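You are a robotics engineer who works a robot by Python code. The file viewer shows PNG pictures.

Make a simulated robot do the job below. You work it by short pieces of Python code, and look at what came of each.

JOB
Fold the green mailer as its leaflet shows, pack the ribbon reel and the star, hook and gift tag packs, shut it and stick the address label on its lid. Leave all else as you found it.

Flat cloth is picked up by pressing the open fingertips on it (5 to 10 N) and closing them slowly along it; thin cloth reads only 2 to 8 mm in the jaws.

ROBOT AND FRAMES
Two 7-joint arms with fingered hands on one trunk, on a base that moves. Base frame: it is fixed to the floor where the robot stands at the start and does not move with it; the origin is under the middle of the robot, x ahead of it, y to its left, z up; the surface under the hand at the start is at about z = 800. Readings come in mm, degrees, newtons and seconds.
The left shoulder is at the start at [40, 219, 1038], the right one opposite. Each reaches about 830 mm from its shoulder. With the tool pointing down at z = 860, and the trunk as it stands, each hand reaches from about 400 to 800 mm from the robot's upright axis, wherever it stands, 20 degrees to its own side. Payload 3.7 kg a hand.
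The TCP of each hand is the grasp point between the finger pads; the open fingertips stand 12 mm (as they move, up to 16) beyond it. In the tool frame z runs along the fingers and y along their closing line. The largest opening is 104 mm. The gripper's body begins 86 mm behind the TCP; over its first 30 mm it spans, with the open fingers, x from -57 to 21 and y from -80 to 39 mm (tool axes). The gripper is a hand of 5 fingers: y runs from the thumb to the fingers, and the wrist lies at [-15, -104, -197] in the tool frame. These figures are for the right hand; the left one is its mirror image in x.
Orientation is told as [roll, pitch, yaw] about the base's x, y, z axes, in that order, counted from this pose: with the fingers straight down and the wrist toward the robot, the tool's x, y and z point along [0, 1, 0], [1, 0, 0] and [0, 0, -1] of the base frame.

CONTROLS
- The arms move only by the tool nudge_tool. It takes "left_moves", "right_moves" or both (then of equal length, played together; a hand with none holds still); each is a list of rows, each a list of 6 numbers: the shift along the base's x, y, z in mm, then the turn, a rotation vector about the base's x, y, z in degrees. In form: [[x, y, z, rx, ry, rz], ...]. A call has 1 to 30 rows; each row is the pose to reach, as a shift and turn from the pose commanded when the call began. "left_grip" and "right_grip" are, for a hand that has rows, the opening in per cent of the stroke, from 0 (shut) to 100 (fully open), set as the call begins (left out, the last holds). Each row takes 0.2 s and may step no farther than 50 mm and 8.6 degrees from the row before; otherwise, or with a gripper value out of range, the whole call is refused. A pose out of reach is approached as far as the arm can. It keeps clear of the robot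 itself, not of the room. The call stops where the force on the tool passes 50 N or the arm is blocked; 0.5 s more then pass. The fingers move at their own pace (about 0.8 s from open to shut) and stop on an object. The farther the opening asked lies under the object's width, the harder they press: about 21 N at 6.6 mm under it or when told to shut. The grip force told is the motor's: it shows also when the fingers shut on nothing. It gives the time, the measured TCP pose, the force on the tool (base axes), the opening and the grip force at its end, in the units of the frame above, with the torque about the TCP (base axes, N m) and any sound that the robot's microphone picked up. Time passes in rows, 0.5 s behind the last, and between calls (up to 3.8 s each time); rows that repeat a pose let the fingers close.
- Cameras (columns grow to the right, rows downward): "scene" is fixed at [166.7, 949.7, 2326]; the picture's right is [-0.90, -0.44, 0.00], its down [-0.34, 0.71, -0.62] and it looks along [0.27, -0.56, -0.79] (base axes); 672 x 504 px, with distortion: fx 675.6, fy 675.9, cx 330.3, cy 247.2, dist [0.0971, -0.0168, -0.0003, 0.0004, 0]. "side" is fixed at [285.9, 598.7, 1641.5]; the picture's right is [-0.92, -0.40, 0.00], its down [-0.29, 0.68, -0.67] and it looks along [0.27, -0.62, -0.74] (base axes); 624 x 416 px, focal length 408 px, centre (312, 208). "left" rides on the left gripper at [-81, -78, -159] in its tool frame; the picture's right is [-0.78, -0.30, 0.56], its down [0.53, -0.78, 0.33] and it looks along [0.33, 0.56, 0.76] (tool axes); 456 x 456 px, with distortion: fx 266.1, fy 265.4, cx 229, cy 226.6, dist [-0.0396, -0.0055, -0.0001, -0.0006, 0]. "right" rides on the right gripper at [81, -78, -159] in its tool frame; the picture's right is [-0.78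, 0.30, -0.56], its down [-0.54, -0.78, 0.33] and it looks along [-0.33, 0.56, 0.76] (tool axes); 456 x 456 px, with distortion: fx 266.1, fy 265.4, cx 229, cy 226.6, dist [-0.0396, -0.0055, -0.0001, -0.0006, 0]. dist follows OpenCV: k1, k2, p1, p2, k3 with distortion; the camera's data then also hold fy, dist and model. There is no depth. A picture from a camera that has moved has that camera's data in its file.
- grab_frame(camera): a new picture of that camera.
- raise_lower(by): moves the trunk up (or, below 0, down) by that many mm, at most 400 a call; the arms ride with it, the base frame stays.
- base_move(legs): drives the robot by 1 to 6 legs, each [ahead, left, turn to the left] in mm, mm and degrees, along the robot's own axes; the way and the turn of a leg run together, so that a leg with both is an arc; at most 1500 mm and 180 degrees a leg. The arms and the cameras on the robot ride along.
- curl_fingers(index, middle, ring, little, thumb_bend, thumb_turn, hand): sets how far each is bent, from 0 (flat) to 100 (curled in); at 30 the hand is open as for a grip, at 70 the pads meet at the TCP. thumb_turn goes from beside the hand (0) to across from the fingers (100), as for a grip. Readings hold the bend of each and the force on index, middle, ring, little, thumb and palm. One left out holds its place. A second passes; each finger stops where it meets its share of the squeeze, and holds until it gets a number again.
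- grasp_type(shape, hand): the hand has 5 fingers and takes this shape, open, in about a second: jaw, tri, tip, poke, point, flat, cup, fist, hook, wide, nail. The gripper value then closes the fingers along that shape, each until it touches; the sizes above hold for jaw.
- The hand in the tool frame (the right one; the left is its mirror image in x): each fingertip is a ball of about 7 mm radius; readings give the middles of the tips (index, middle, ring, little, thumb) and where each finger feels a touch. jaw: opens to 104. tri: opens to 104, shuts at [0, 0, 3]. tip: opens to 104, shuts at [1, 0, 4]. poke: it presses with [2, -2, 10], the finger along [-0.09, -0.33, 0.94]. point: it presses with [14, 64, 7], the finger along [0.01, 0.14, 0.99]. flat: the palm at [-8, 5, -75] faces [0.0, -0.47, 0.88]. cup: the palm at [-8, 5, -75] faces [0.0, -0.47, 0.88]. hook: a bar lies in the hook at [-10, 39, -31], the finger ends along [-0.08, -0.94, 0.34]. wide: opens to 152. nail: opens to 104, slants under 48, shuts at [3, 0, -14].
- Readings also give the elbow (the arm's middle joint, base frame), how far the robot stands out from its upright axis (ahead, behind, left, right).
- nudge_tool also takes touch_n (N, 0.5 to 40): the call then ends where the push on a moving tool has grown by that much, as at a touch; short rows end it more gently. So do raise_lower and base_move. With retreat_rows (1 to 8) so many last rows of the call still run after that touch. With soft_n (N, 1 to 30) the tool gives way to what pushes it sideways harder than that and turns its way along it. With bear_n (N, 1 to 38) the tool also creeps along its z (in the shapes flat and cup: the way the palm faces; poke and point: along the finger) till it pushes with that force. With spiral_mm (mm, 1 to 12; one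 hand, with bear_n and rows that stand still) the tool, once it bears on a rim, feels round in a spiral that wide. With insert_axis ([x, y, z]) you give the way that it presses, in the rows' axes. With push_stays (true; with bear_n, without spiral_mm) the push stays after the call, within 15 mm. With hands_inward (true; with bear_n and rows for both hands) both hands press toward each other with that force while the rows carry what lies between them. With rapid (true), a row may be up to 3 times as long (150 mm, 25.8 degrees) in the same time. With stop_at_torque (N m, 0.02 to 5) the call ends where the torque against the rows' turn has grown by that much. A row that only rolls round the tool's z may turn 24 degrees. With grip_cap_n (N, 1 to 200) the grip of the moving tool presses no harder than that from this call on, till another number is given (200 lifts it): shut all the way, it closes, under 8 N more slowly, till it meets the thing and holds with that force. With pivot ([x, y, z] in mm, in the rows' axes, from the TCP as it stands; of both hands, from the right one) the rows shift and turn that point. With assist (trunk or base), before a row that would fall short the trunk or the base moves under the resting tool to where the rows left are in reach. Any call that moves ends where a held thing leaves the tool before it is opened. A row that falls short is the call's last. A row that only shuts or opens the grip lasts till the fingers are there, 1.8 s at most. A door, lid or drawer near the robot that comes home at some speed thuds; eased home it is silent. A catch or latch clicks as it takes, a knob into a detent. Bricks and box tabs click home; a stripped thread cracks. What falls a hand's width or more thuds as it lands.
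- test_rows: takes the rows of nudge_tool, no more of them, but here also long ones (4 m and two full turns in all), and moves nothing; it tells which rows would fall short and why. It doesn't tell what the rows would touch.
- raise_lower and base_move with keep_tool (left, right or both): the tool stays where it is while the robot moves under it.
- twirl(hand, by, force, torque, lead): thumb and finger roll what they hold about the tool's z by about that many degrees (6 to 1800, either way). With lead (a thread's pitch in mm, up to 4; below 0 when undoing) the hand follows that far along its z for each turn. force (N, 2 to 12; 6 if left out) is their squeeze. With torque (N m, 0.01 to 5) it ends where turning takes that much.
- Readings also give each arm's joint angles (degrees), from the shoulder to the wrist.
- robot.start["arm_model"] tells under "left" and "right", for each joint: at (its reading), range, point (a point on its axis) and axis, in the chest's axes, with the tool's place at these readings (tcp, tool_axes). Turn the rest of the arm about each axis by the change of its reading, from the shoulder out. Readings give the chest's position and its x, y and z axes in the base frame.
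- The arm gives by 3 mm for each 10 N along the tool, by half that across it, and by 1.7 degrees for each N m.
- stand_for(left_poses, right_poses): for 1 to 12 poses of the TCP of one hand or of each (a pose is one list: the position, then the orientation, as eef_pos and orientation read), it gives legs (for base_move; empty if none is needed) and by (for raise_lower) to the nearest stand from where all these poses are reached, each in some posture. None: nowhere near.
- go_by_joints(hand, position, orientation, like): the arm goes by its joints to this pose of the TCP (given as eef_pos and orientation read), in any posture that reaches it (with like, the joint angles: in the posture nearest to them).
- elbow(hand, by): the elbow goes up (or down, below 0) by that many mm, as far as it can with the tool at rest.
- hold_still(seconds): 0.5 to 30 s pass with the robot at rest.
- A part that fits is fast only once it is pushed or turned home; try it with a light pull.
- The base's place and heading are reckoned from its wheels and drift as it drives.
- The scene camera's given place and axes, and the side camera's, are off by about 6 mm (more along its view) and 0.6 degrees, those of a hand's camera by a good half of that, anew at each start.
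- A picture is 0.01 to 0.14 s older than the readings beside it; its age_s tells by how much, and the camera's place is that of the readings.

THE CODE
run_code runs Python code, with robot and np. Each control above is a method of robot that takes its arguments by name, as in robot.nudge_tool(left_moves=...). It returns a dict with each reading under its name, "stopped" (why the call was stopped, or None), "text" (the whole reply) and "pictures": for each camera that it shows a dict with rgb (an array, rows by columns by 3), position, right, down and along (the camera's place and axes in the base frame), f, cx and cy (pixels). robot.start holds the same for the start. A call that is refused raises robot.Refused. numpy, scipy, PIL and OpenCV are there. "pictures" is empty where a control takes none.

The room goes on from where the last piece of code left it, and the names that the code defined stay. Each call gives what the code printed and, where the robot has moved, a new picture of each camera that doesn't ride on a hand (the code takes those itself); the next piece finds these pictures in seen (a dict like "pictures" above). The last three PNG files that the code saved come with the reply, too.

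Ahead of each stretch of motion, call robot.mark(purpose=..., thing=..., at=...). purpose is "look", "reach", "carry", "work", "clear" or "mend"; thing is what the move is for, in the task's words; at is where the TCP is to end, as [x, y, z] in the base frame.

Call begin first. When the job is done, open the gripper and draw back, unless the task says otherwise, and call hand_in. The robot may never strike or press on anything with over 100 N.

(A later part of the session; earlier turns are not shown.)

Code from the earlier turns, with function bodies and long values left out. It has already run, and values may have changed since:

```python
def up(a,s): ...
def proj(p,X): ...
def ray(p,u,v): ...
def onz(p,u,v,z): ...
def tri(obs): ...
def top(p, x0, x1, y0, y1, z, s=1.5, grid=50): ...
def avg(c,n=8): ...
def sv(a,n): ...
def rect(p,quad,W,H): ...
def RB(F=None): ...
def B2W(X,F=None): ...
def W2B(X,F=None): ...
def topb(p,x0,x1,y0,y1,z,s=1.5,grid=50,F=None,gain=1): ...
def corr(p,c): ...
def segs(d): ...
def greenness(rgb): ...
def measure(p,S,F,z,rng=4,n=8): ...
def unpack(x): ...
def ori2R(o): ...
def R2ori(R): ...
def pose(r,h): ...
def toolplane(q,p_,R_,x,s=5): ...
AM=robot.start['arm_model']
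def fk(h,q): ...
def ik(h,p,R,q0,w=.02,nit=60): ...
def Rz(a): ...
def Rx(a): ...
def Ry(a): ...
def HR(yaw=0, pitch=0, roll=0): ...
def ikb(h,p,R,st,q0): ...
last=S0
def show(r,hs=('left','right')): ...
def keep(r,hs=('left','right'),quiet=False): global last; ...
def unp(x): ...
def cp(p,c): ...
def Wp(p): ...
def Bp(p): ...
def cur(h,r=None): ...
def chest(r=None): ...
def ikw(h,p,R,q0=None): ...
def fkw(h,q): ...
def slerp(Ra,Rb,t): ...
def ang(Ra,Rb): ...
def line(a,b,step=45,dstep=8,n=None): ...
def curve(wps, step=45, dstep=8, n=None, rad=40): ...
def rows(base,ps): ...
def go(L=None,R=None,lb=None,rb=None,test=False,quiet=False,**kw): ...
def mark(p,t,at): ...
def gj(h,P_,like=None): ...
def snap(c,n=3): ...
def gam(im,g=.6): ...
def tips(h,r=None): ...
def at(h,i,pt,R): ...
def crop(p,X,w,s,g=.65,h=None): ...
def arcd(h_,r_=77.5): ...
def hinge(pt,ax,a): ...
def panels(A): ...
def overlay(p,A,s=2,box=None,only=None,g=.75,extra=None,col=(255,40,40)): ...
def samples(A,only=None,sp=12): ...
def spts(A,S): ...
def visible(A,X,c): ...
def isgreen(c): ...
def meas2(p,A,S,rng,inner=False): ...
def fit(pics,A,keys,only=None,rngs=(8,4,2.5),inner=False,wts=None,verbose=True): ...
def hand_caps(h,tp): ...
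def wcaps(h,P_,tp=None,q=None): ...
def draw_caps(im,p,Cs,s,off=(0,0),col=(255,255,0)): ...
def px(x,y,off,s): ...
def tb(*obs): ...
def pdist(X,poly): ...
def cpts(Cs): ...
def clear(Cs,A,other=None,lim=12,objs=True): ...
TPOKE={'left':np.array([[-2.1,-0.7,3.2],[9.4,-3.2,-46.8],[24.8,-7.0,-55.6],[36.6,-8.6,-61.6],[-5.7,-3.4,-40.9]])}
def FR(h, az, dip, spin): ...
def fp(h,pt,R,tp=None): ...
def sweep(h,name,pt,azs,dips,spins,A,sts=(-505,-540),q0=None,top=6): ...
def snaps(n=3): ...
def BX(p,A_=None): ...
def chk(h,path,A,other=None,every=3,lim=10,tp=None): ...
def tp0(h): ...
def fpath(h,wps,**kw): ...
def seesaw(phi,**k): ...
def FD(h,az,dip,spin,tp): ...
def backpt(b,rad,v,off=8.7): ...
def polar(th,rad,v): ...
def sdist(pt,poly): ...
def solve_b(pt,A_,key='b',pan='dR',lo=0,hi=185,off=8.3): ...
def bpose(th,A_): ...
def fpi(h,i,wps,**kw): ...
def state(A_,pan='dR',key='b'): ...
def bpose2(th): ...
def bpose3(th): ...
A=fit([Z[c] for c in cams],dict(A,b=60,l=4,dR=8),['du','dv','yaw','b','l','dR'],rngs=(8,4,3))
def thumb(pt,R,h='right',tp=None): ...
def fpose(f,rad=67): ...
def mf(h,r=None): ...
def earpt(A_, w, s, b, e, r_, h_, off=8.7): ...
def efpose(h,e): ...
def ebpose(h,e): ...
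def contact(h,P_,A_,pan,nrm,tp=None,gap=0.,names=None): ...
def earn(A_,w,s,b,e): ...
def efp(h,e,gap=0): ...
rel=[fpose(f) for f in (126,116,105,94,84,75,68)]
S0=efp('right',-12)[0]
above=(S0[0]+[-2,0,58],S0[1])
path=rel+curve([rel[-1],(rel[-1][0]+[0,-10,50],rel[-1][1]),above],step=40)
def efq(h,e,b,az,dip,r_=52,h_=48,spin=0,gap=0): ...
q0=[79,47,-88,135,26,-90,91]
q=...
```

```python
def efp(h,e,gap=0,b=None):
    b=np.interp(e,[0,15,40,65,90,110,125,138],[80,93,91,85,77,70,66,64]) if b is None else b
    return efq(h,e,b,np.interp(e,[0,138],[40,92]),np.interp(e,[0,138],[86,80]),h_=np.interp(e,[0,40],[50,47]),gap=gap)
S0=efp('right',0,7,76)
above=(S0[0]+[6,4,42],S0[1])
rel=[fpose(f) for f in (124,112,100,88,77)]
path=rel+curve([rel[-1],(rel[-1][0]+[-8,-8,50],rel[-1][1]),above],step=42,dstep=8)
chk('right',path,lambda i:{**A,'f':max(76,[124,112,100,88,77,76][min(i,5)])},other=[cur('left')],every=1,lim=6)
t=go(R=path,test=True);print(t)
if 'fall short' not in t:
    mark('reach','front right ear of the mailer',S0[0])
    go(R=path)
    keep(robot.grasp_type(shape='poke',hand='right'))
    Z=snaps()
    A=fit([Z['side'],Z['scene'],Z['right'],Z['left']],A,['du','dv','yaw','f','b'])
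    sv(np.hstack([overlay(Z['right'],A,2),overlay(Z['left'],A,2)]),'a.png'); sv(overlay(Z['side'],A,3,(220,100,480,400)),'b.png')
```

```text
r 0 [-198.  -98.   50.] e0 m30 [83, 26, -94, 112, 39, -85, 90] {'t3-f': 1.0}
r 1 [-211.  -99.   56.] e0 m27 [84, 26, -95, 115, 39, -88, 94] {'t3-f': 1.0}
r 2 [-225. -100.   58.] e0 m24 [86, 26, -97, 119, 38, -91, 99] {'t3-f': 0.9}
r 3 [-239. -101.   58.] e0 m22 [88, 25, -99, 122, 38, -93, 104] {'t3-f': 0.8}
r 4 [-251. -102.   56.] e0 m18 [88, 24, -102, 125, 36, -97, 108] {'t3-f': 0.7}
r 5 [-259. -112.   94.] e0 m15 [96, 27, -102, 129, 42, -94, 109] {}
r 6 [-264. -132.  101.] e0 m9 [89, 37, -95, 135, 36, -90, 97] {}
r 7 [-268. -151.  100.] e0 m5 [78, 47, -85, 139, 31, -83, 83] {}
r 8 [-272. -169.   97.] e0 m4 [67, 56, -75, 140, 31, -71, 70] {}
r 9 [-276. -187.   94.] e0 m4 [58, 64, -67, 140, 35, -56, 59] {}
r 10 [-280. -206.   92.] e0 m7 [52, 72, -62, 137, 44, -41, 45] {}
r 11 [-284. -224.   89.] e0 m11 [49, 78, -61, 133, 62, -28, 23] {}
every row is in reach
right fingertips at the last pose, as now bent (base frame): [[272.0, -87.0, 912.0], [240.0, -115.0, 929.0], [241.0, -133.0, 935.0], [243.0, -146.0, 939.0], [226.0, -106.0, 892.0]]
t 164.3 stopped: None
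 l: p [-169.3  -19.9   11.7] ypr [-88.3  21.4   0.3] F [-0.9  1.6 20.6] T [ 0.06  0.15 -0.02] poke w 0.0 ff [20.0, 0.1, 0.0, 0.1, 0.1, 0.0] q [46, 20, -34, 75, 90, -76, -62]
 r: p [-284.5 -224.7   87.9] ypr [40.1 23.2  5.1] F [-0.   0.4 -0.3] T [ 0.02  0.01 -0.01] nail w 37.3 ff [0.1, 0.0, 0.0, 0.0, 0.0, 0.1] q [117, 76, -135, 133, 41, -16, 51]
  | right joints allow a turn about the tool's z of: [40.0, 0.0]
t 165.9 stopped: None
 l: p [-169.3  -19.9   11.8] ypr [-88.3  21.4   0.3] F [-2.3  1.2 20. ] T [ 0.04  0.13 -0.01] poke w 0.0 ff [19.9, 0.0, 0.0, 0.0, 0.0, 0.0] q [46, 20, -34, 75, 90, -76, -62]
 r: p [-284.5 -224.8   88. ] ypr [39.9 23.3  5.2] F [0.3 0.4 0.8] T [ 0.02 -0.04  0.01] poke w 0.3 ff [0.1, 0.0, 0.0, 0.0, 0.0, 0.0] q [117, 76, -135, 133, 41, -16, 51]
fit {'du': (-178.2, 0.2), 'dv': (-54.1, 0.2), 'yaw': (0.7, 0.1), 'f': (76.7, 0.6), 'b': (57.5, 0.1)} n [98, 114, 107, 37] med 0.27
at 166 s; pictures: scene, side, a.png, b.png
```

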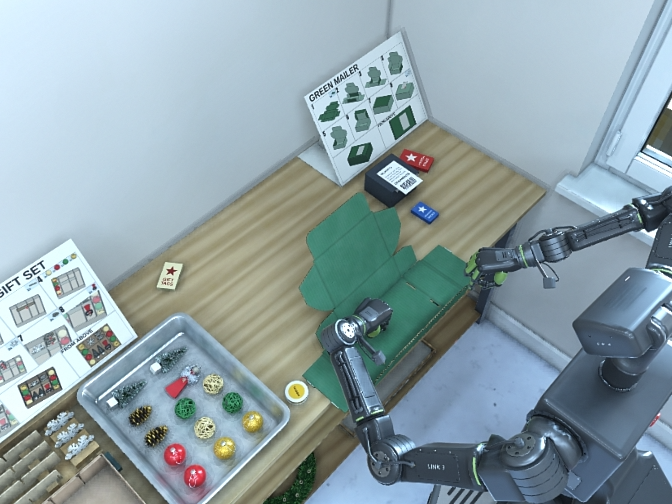

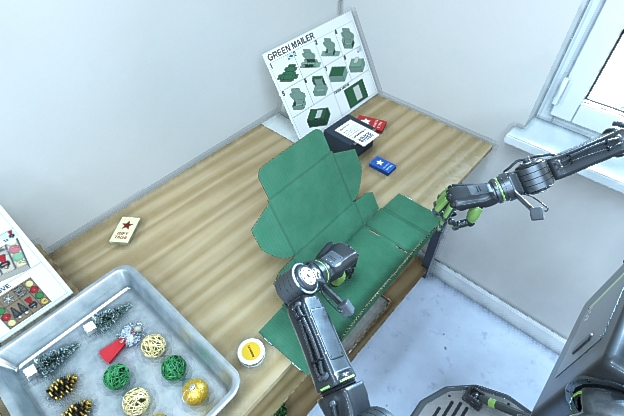

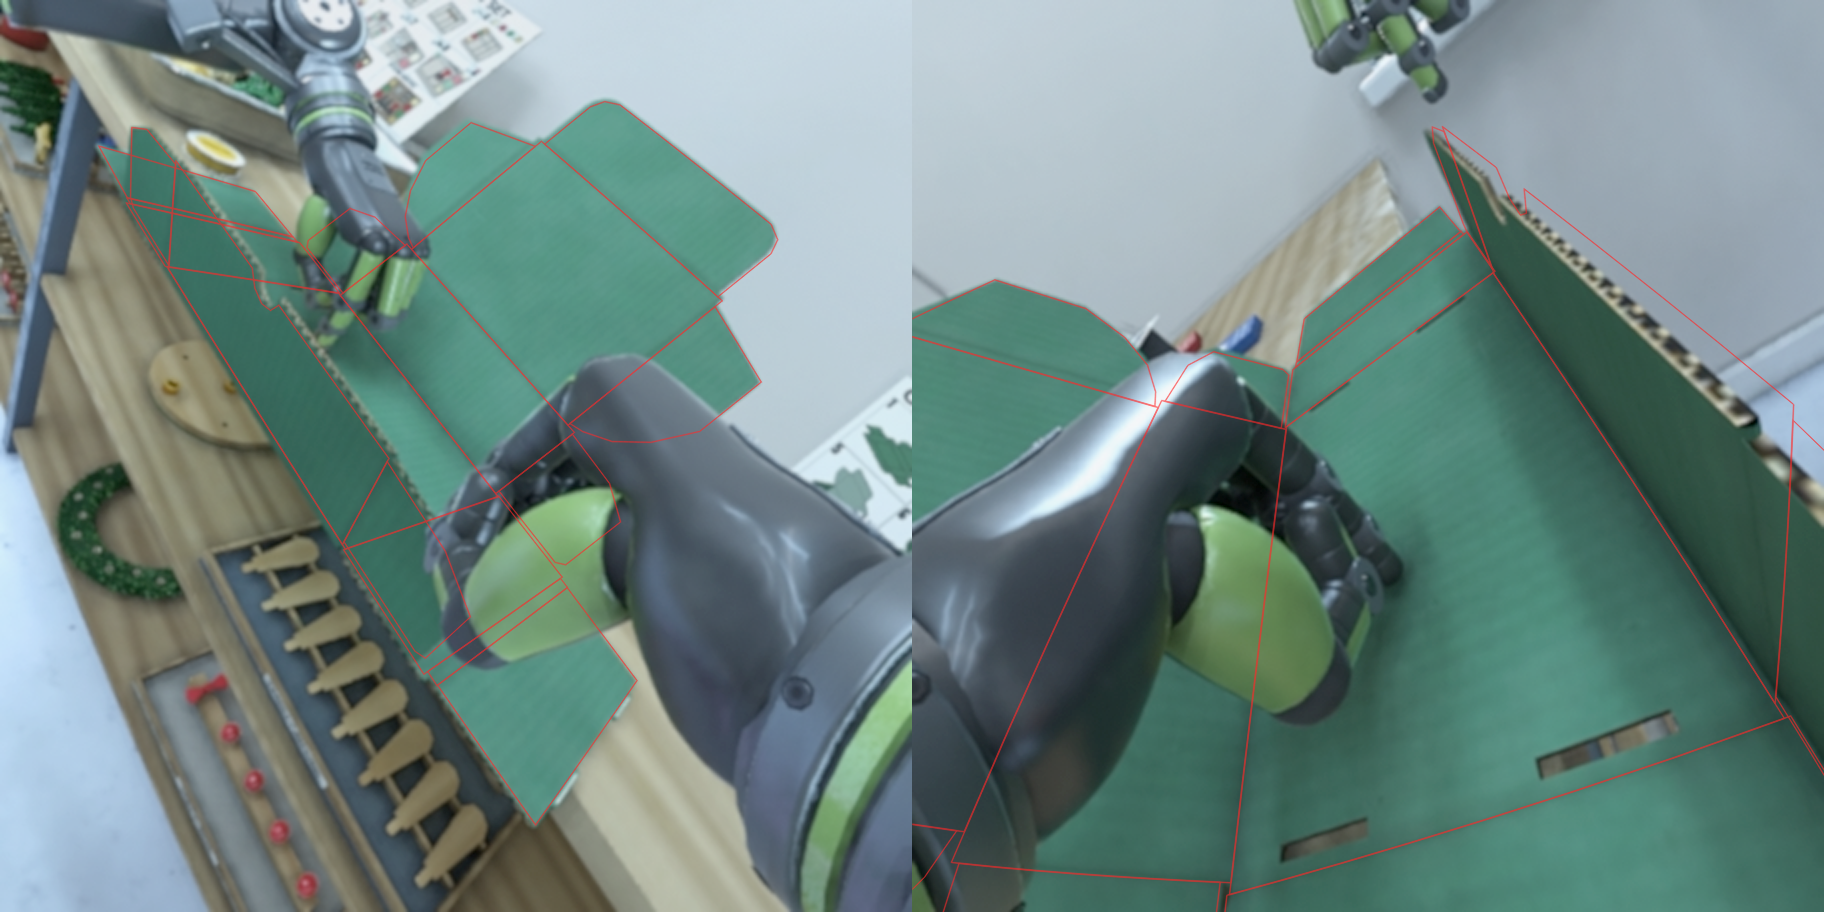

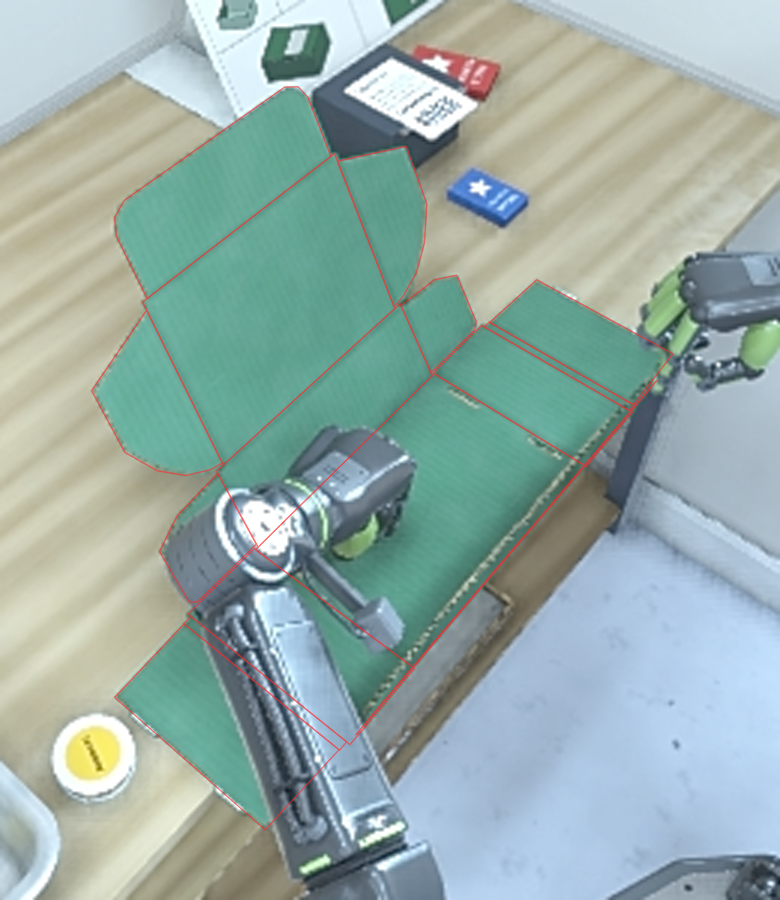

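```python
A['f']=78
S0=efp('right',0,7,77)
path=line(cur('right'),S0,n=2)+[efp('right',e)[0:2] for e in (0,12,26,42,58,74,90)]
print([p[0].round() for p in path])
t=go(R=path,test=True);print(t)
if 'fall short' not in t:
    mark('work','front right ear of the mailer',path[-1][0])
    go(R=path)
    Z=snaps()
    B=fit([Z['side'],Z['scene'],Z['right'],Z['left']],{**A,'efR':90,'f':77},['du','dv','yaw','f','efR'])
    sv(np.hstack([overlay(Z['right'],B,2),overlay(Z['left'],B,2)]),'a.png'); sv(overlay(Z['side'],B,3,(220,100,480,400)),'b.png')
```

```text
[array([-286., -226.,   68.]), array([-288., -227.,   48.]), array([-277., -227.,   51.]), array([-254., -228.,   54.]), array([-239., -227.,   52.]), array([-226., -221.,   51.]), array([-218., -213.,   54.]), array([-213., -201.,   57.]), array([-212., -186.,   62.])]
every row is in reach
right fingertips at the last pose, as now bent (base frame): [[336.0, -75.0, 860.0], [334.0, -107.0, 900.0], [345.0, -120.0, 904.0], [354.0, -130.0, 903.0], [320.0, -89.0, 898.0]]
t 168.3 stopped: None
 l: p [-165.   -20.2   14.4] ypr [-88.2  21.5   0.8] F [ 7.   2.4 22. ] T [ 0.13  0.11 -0.02] poke w 0.0 ff [21.9, 0.0, 0.0, 0.0, 0.1, 0.0] q [46, 20, -33, 74, 90, -76, -62]
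 r: p [-212.5 -188.1   62.5] ypr [74.2 27.   5.5] F [-5.7 -6.9  2.5] T [-0.07  0.05  0.01] poke w 0.3 ff [8.6, 0.0, 0.0, 0.0, 0.1, 0.1] q [110, 47, -140, 94, 16, 37, 71]
  | right joints allow a turn about the tool's z of: [230.0, -360.0]
fit {'du': (-169.6, 0.2), 'dv': (-49.6, 0.4), 'yaw': (6.9, 0.1), 'f': (77.8, 0.4), 'efR': (95.7, 9.0)} n [135, 127, 70, 24] med 0.53
at 168 s; pictures: scene, side, a.png, b.png
```

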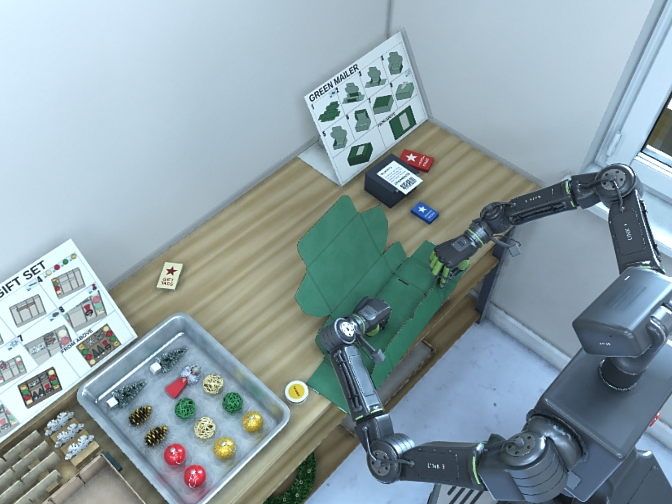

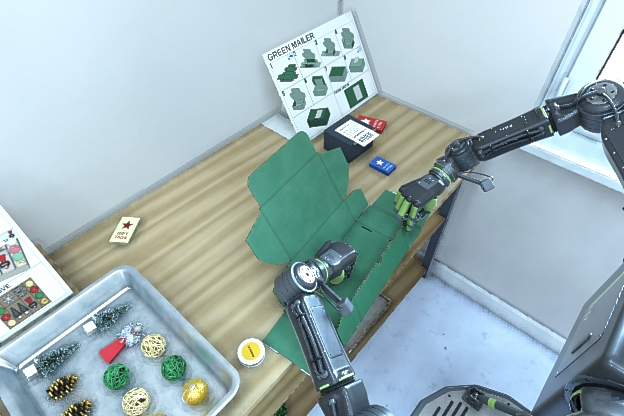

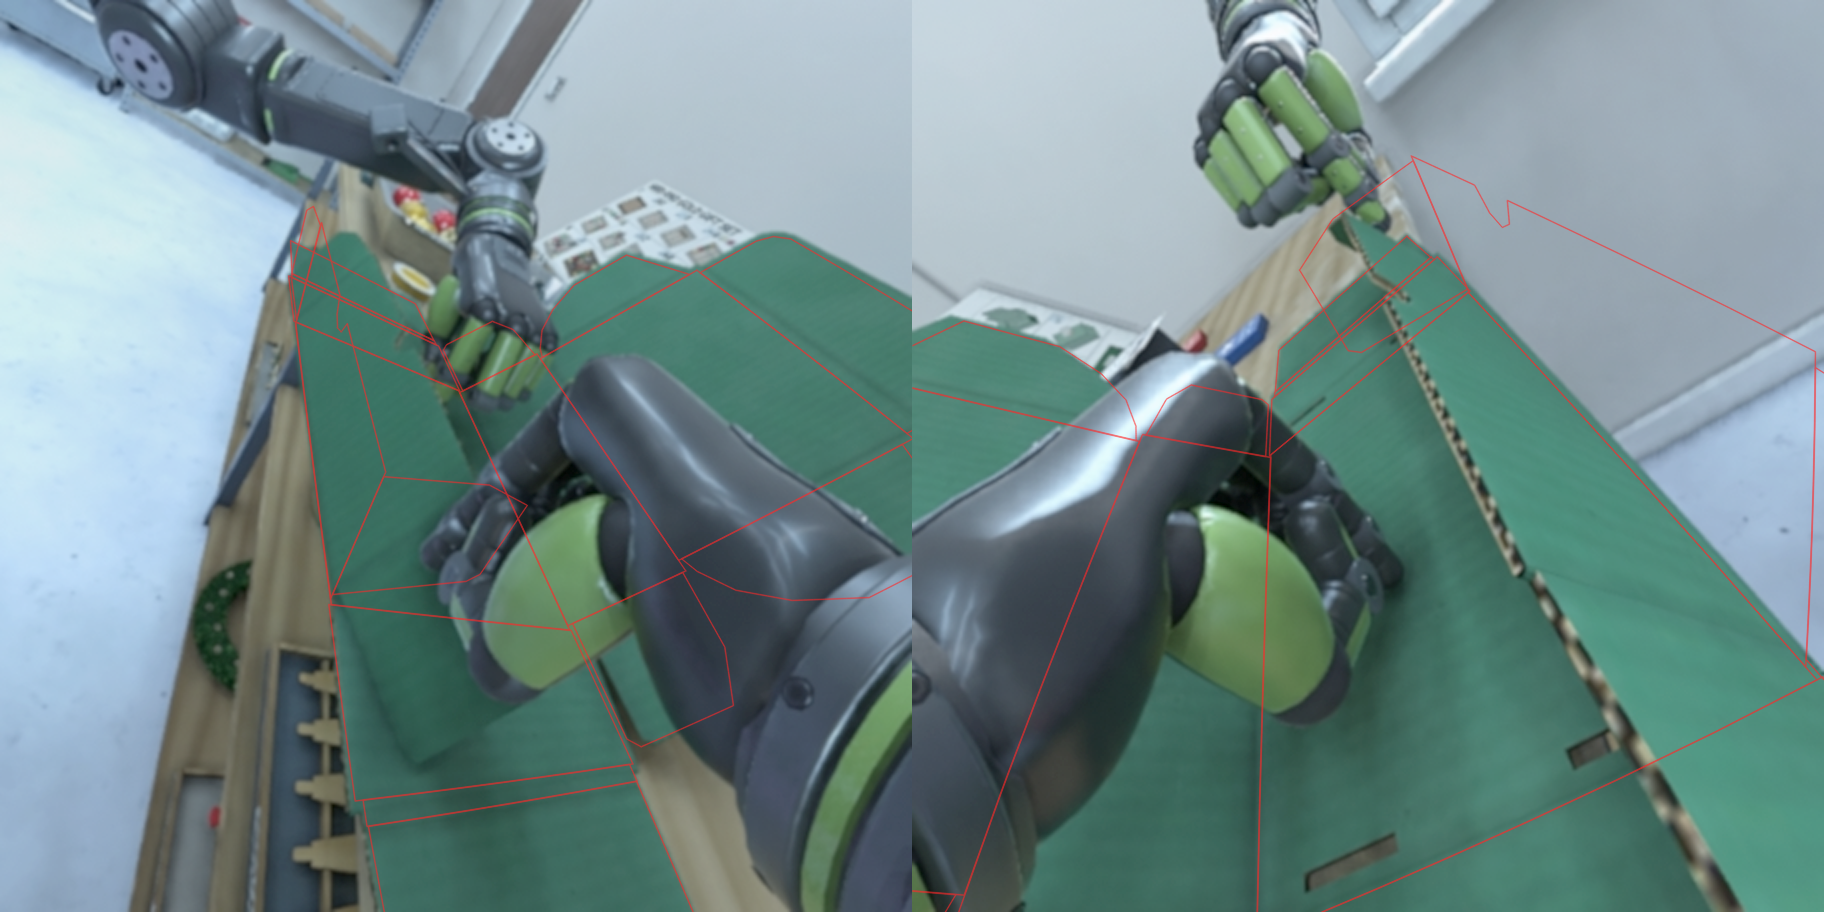

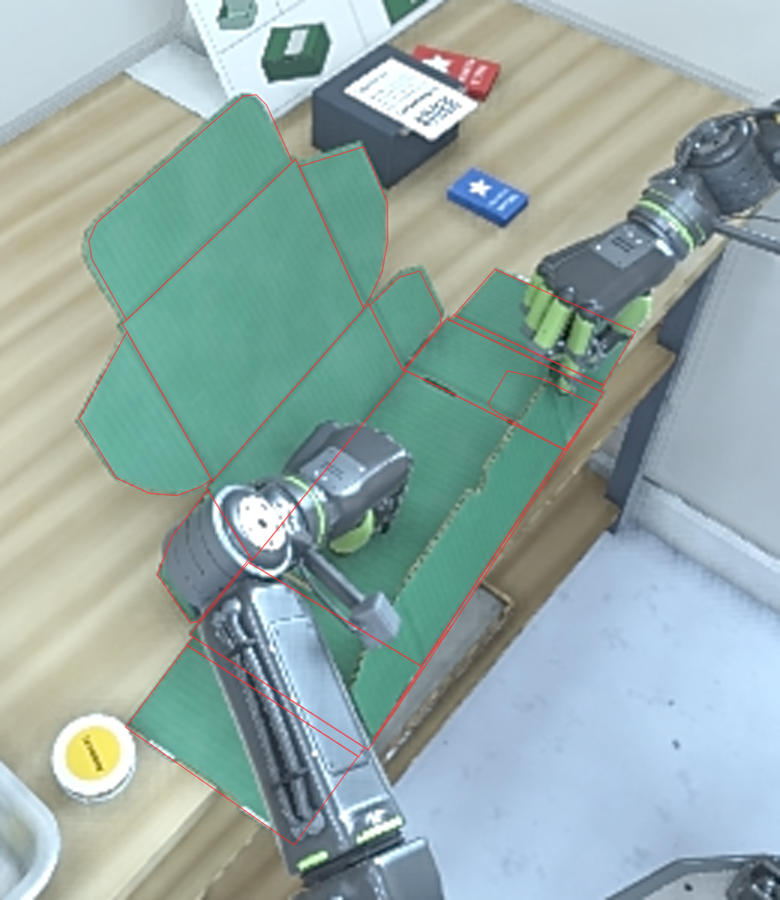

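```python
best=None
for f0,e0 in ((105,20),(110,15),(100,30),(115,10)):
    B=fit([Z['side'],Z['scene'],Z['right'],Z['left']],{**A,'du':-169.6,'dv':-49.6,'yaw':6.9,'efR':e0,'f':f0},['du','dv','yaw','f','efR','tv','tu','dz','sR'])
sv(np.hstack([overlay(Z['right'],B,2),overlay(Z['left'],B,2)]),'a.png'); sv(np.hstack([gam(up(Z['right']['rgb'],2),.6),crop(Z['side'],[-220,-170,40],130,7)[:912,:912] if False else gam(up(Z['left']['rgb'],2),.7)]),'b.png')
sv(np.hstack([crop(Z['side'],[-220,-170,40],130,6),crop(Z['scene'],[-220,-170,40],130,6)]),'c.png')
print(tips('right')[0],tips('left')[0],last['right_touch'])
```

```text
fit {'du': (-171.4, 0.1), 'dv': (-49.3, 0.4), 'yaw': (6.9, 0.1), 'f': (115.9, 0.8), 'efR': (3.6, 3.6), 'tv': (0.5, 0.1), 'tu': (-1.3, 0.1), 'dz': (7.3, 0.4), 'sR': (-4.1, 0.4)} n [133, 125, 67, 45] med 0.27
fit {'du': (-171.4, 0.1), 'dv': (-49.2, 0.4), 'yaw': (6.8, 0.1), 'f': (110.9, 0.2), 'efR': (19.9, 1.2), 'tv': (0.5, 0.1), 'tu': (-1.3, 0.1), 'dz': (7.0, 0.3), 'sR': (-4.0, 0.4)} n [127, 122, 69, 55] med 0.27
fit {'du': (-171.4, 0.2), 'dv': (-49.5, 0.4), 'yaw': (6.9, 0.1), 'f': (100.5, 1.0), 'efR': (1.9, 1.5), 'tv': (0.6, 0.1), 'tu': (-1.3, 0.1), 'dz': (7.4, 0.4), 'sR': (-4.1, 0.4)} n [131, 124, 67, 39] med 0.26
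fit {'du': (-171.5, 0.2), 'dv': (-49.1, 0.4), 'yaw': (6.8, 0.1), 'f': (110.8, 0.2), 'efR': (-4.4, 1.1), 'tv': (0.5, 0.1), 'tu': (-1.3, 0.1), 'dz': (7.1, 0.3), 'sR': (-3.9, 0.4)} n [129, 124, 69, 47] med 0.27
[-216.06680615 -191.39598286   60.09089132] [-169.92258128  -11.31442447   12.40057212] [[-1.1, -2.4, 6.5], None, None, None, None]
at 168 s; pictures: a.png, b.png, c.png
```

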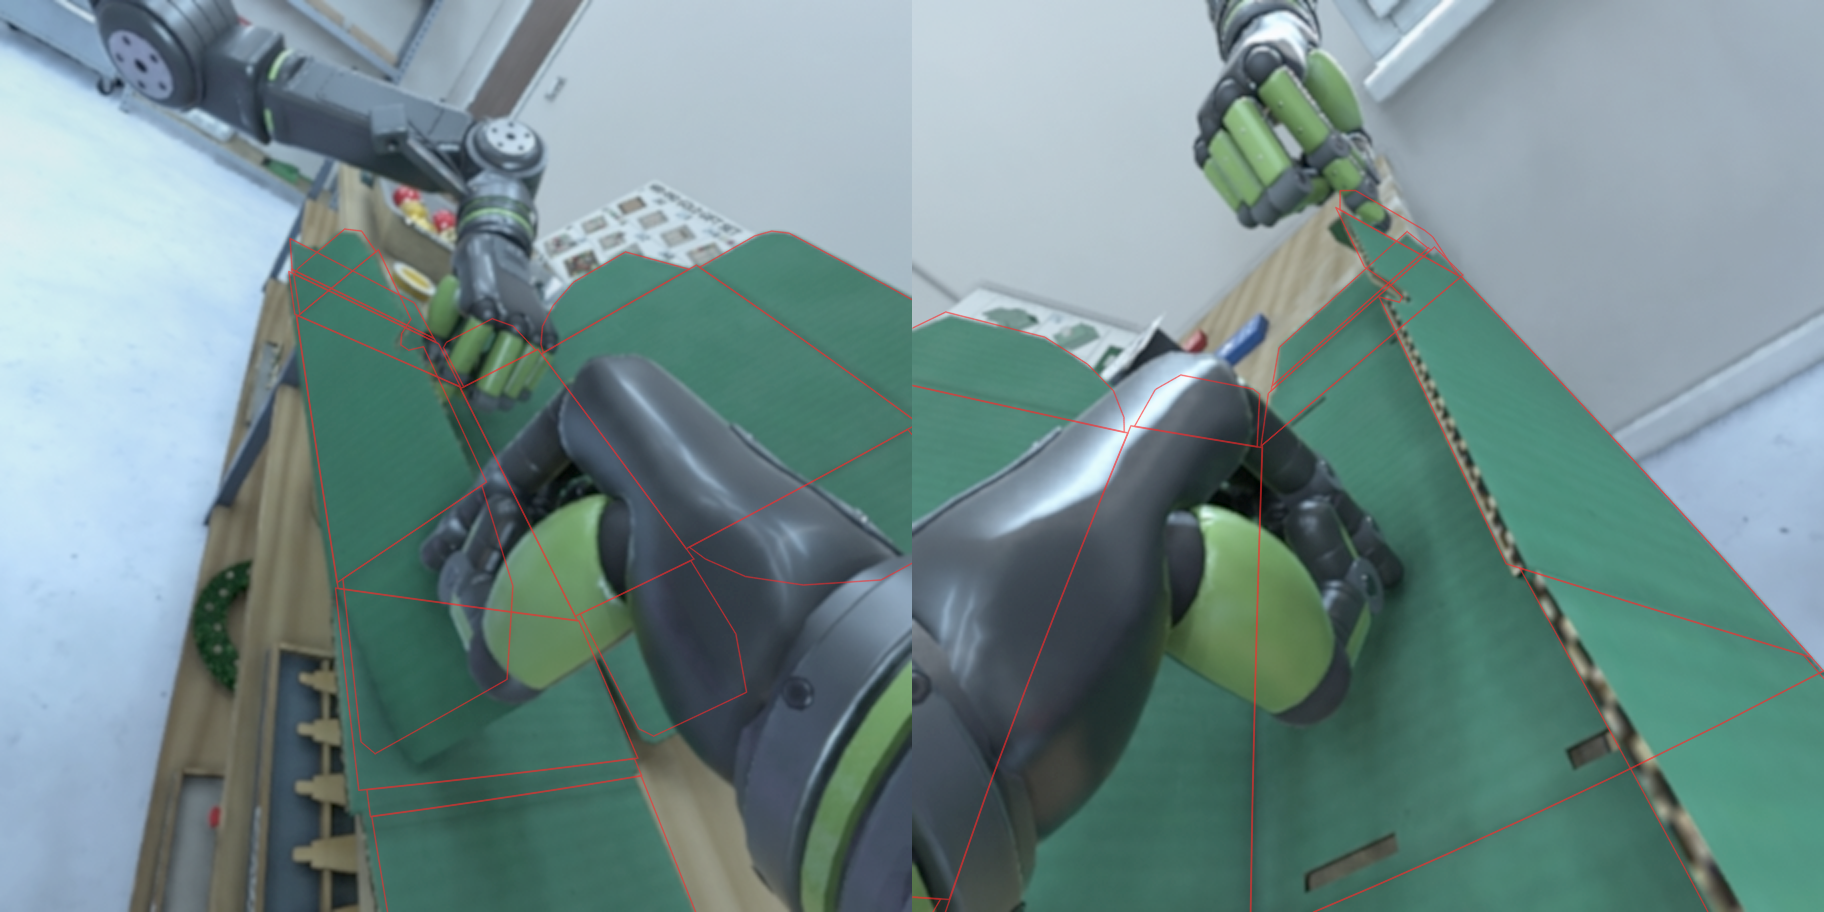

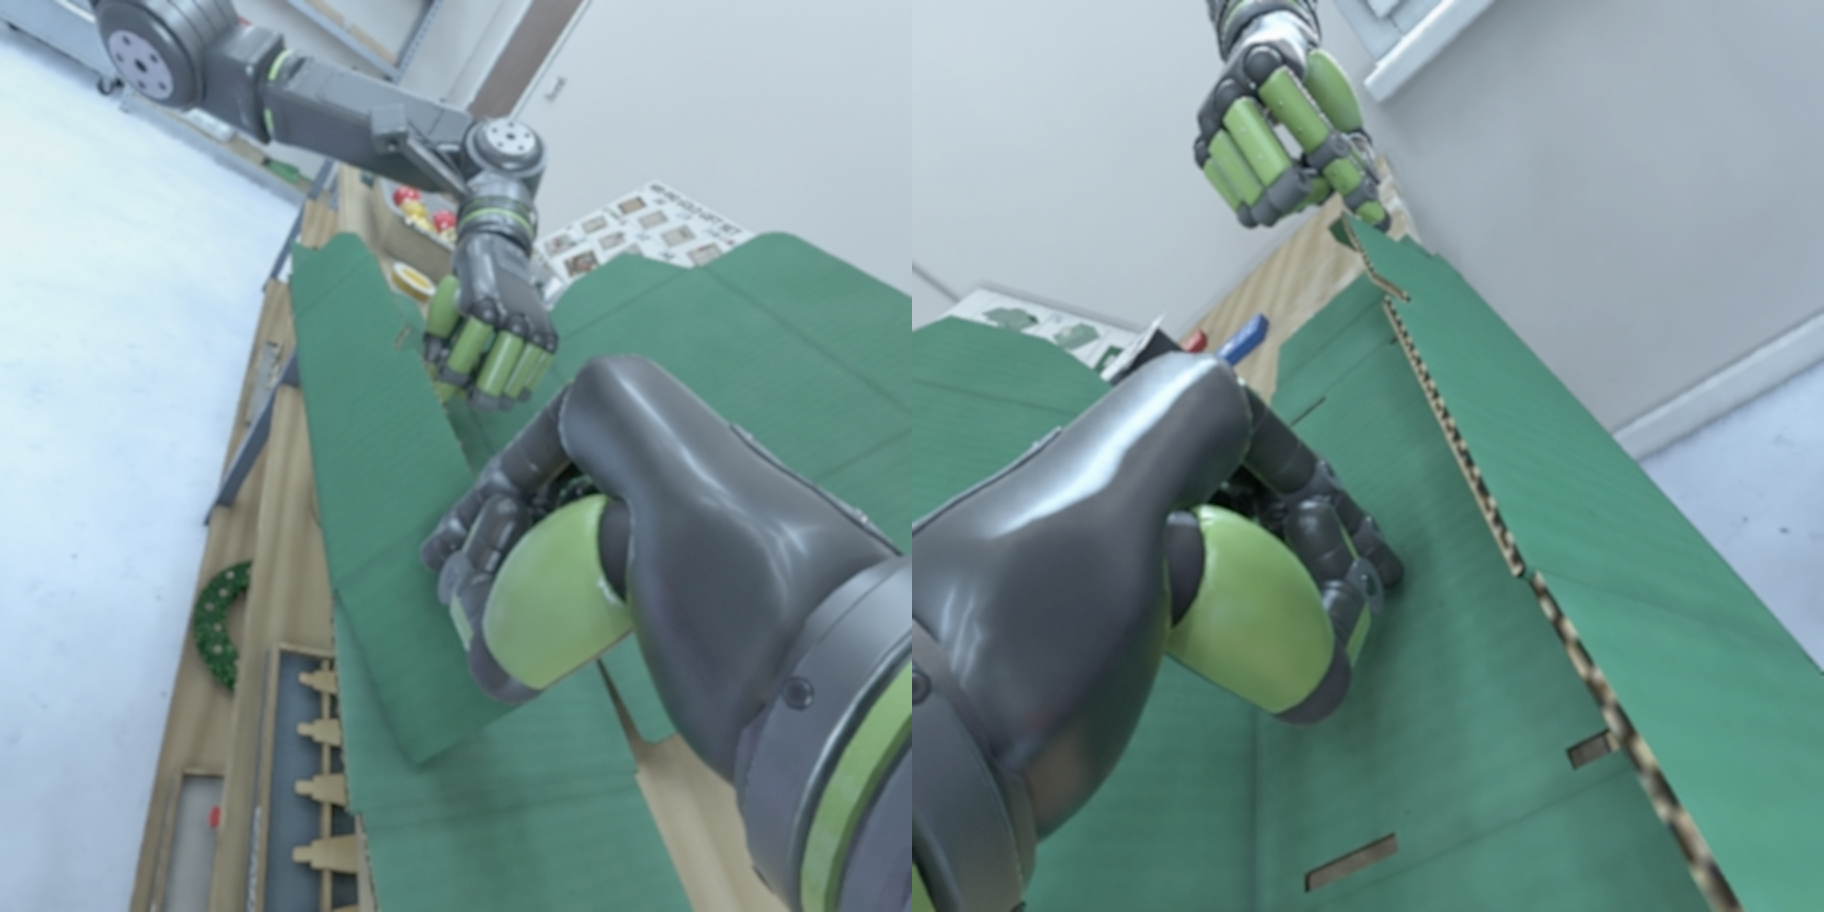

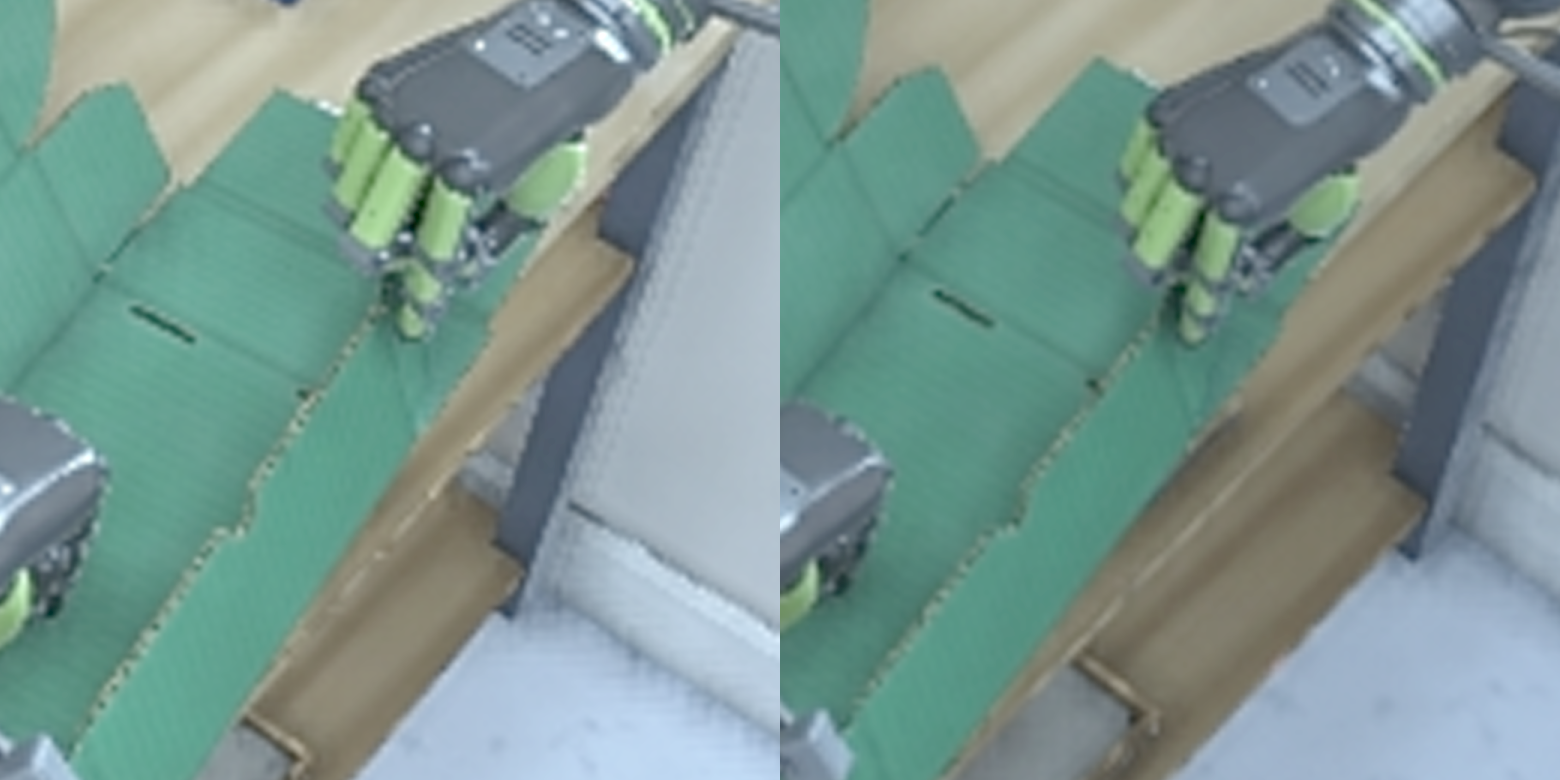

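```python
B={**A,'du':-173,'dv':-50,'yaw':6.9,'f':80,'efR':8}
def search(h,A_,w,e,b,r_,h_,azs,dips,spins,q0,other=None,top=8):
    s=1 if h=='left' else -1; n='e'+w+('L' if s>0 else 'R'); A2={**A_,w:b,n:e}; out=[]
    pt=earpt(A_,w,s,b,e,r_,h_)
    for az in azs:
        for dip in dips:
            for sp in spins:
                P_=fp(h,pt,FR(h,-s*az,dip,-s*sp))
                c=clear([c for c in wcaps(h,P_,TPOKE[h]) if c[0] not in('i3','i2')],A2,other,lim=30); m1=min(c.values(),default=30)
                c2=clear([c for c in wcaps(h,P_,TPOKE[h]) if c[0] in('i2',)],A2,None,lim=30); m2=min(c2.values(),default=30)
                if m1<0: continue
                q,er,m,_=ikw(h,*P_,q0)
                if er<1 and m>3: out.append((round(min(m1,m2+4),1),az,dip,sp,round(m),list(c.items())[:2],q.round().astype(int).tolist()))
    for o in sorted(out,key=lambda x:-x[0])[:top]: print('  ',o)
q0=last['right_joint angles']
for e,b,r_,h_,azs in((0,82,60,22,(20,35,50,65)),(45,86,58,28,(40,55,70,85)),(90,78,55,40,(60,75,90)),(135,64,53,44,(75,90,105))):
    print(e); search('right',B,'f',e,b,r_,h_,azs,(50,58,66,74),(-20,0,20,40),q0,wcaps('left',cur('left')),top=6)
```

```text
0
   (7.9, 20, 50, 40, 18, [('m1-efR', 13.1), ('m2-efR', 13.6)], [-17, 17, -20, 126, -63, -37, 96])
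   (6.6, 35, 50, 40, 19, [('m1-efR', 9.8), ('m2-efR', 10.3)], [-20, 13, -4, 125, -8, -14, 46])
   (6.0, 20, 50, 20, 20, [('m1-efR', 6.0), ('m2-efR', 6.5)], [-21, 13, -5, 124, -21, -7, 46])
   (5.6, 20, 58, 40, 14, [('m1-efR', 8.5), ('i1-efR', 8.7)], [-3, 35, -37, 130, -49, -61, 95])
   (4.8, 50, 50, 40, 23, [('m1-efR', 7.5), ('i1-efR', 7.6)], [11, 65, -54, 121, 107, 35, -29])
   (4.5, 35, 58, 40, 14, [('m1-efR', 5.6), ('m2-efR', 6.1)], [-11, 39, -23, 130, -35, -37, 88])
45
   (10.7, 40, 50, 40, 24, [('i1-efR', 19.4), ('t2-sR', 21.4)], [-10, 17, -8, 120, 1, -16, 42])
   (10.1, 55, 50, 40, 30, [('m1-efR', 18.4), ('i1-efR', 18.9)], [19, 59, -52, 114, 108, 24, -28])
   (9.8, 40, 50, 20, 32, [('m1-efR', 16.5), ('m2-efR', 17.0)], [3, 48, -30, 112, 87, 12, -30])
   (9.6, 55, 50, 20, 41, [('m1-efR', 12.6), ('m2-efR', 13.1)], [36, 63, -71, 103, 57, 28, 18])
   (9.3, 40, 50, 0, 41, [('m1-efR', 11.5), ('m2-efR', 12.0)], [36, 63, -70, 103, 54, 29, 9])
   (9.0, 70, 50, 40, 40, [('m1-efR', 14.1), ('m2-efR', 14.6)], [38, 64, -71, 104, 61, 23, 28])
90
   (11.6, 75, 50, 40, 40, [('t2-efR', 18.0), ('t3-efR', 19.8)], [44, 60, -73, 104, 55, 18, 35])
   (11.3, 90, 50, 40, 53, [('i1-efR', 22.9), ('t2-efR', 24.2)], [55, 57, -83, 91, 18, 33, 75])
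   (10.5, 60, 50, 40, 30, [('t2-efR', 10.5), ('t3-efR', 12.3)], [3, 33, -18, 114, 52, -13, 10])
   (10.5, 90, 50, -20, 7, [('m2-efR', 15.4), ('m1-efR', 15.6)], [67, 22, -81, 26, -12, 108, 62])
   (10.4, 75, 50, 20, 55, [('i1-efR', 20.6), ('m1-efR', 23.4)], [52, 56, -80, 89, 20, 38, 60])
   (9.8, 60, 50, 20, 41, [('i1-efR', 17.9), ('t2-efR', 18.2)], [42, 59, -72, 103, 51, 23, 25])
135
   (14.7, 105, 50, 20, 46, [('wrist-table', 14.8), ('t2-efR', 18.0)], [60, 42, -80, 68, -4, 69, 84])
   (13.7, 105, 50, 0, 22, [('wrist-table', 16.4), ('wrist-iR', 16.7)], [64, 29, -80, 47, -9, 93, 75])
   (13.1, 105, 58, 20, 52, [('t2-efR', 19.3), ('t3-efR', 21.1)], [64, 44, -83, 73, -10, 63, 88])
   (12.7, 105, 58, 40, 54, [('t2-efR', 12.7), ('t3-efR', 14.5)], [65, 53, -88, 90, -3, 38, 93])
   (12.7, 105, 66, 40, 50, [('t2-efR', 13.1), ('t3-efR', 14.9)], [72, 54, -93, 94, -11, 33, 100])
   (12.5, 90, 50, 0, 45, [('wrist-table', 16.4), ('t2-efR', 18.2)], [59, 42, -79, 69, -5, 70, 72])
at 168 s; pictures: none, as the robot has not moved
```

```python
def efp(h,e,gap=0,b=None,A_=None):
    A_=A_ or A; s=1 if h=='left' else -1; n='ef'+('L' if s>0 else 'R'); E=[0,45,90,135]
    b=np.interp(e,[0,15,45,90,110,135],[82,87,85,77,70,64]) if b is None else b
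    R=FR(h,A_['yaw']-s*np.interp(e,E,[30,50,72,96]),np.interp(e,E,[50,52,57,62]),-s*np.interp(e,E,[35,27,20,20]))
    return fp(h,earpt(A_,'f',s,b,e,np.interp(e,E,[60,58,55,53]),np.interp(e,E,[21,26,38,43]),8.5+gap),R),b
S0=efp('right',0,16,77,B)[0]
Rc=cur('right')[1]
path=curve([cur('right'),fp('right',[-240,-205,61],slerp(Rc,S0[1],.25)),fp('right',[-272,-225,52],slerp(Rc,S0[1],.7)),S0],step=20,dstep=8,rad=20)
chk('right',path,{**B,'f':77},every=1,lim=4)
t=go(R=path,test=True);print(t)
if 'fall short' not in t:
    mark('mend','front right ear of the mailer',S0[0])
    go(R=path)
    Z=snaps()
    B=fit([Z['side'],Z['scene'],Z['right'],Z['left']],B,['du','dv','yaw','f','efR'])
    sv(np.hstack([overlay(Z['right'],B,2),overlay(Z['left'],B,2)]),'a.png'); sv(overlay(Z['side'],B,3,(220,100,480,400)),'b.png')
```

```text
r 0 [-223. -196.   63.] e0 m43 [76, 62, -93, 101, -30, 32, 106] {'t2-efR': -5.9, 't3-efR': -4.1}
r 1 [-233. -203.   63.] e0 m37 [68, 67, -86, 107, -29, 24, 106] {'i3-efR': -3.3, 't2-efR': -0.1, 't3-efR': 1.5, 'i2-efR': 1.7}
r 2 [-242. -209.   62.] e0 m31 [60, 71, -82, 113, -21, 16, 97] {'i3-efR': -7.6, 'i2-efR': -6.1, 'm2-efR': 3.7}
r 3 [-250. -214.   60.] e0 m26 [45, 73, -70, 118, -6, 8, 81] {'i2-efR': 0.6, 'i3-efR': 1.6}
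r 4 [-257. -219.   58.] e0 m22 [18, 71, -44, 122, 6, 2, 66] {}
r 5 [-263. -224.   55.] e0 m19 [-2, 64, -24, 125, 8, -3, 59] {}
r 6 [-267. -228.   50.] e0 m17 [-13, 54, -14, 127, 5, -6, 56] {}
r 7 [-267. -233.   41.] e0 m16 [-18, 43, -9, 128, 1, -8, 54] {}
r 8 [-263. -238.   30.] e0 m17 [-21, 32, -7, 127, -3, -8, 51] {}
r 9 [-259. -243.   18.] e0 m19 [-23, 21, -5, 125, -8, -7, 50] {}
every row is in reach
right fingertips at the last pose, as now bent (base frame): [[273.0, -113.0, 815.0], [233.0, -133.0, 836.0], [223.0, -147.0, 830.0], [215.0, -159.0, 827.0], [238.0, -118.0, 838.0]]
t 171.0 stopped: None
 l: p [-167.5  -16.8   12. ] ypr [-88.1  21.4   0.5] F [ 2.6  7.3 18.8] T [ 0.06  0.11 -0.03] poke w 0.0 ff [19.2, 0.0, 0.1, 0.1, 0.0, 0.1] q [46, 21, -33, 75, 90, -77, -62]
 r: p [-258.  -238.6   16.3] ypr [-18.1  48.7  39.6] F [0.5 0.8 0. ] T [-0.02 -0.01 -0.01] poke w 0.3 ff [0.0, 0.1, 0.0, 0.0, 0.0, 0.0] q [25, 65, -77, 125, 112, 58, -38]
  | right joints allow a turn about the tool's z of: [110.0, -280.0]
fit {'du': (-168.6, 0.2), 'dv': (-52.8, 0.3), 'yaw': (6.9, 0.1), 'f': (81.2, 0.2), 'efR': (4.2, 0.6)} n [124, 117, 45, 55] med 0.26
at 171 s; pictures: scene, side, a.png, b.png
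```

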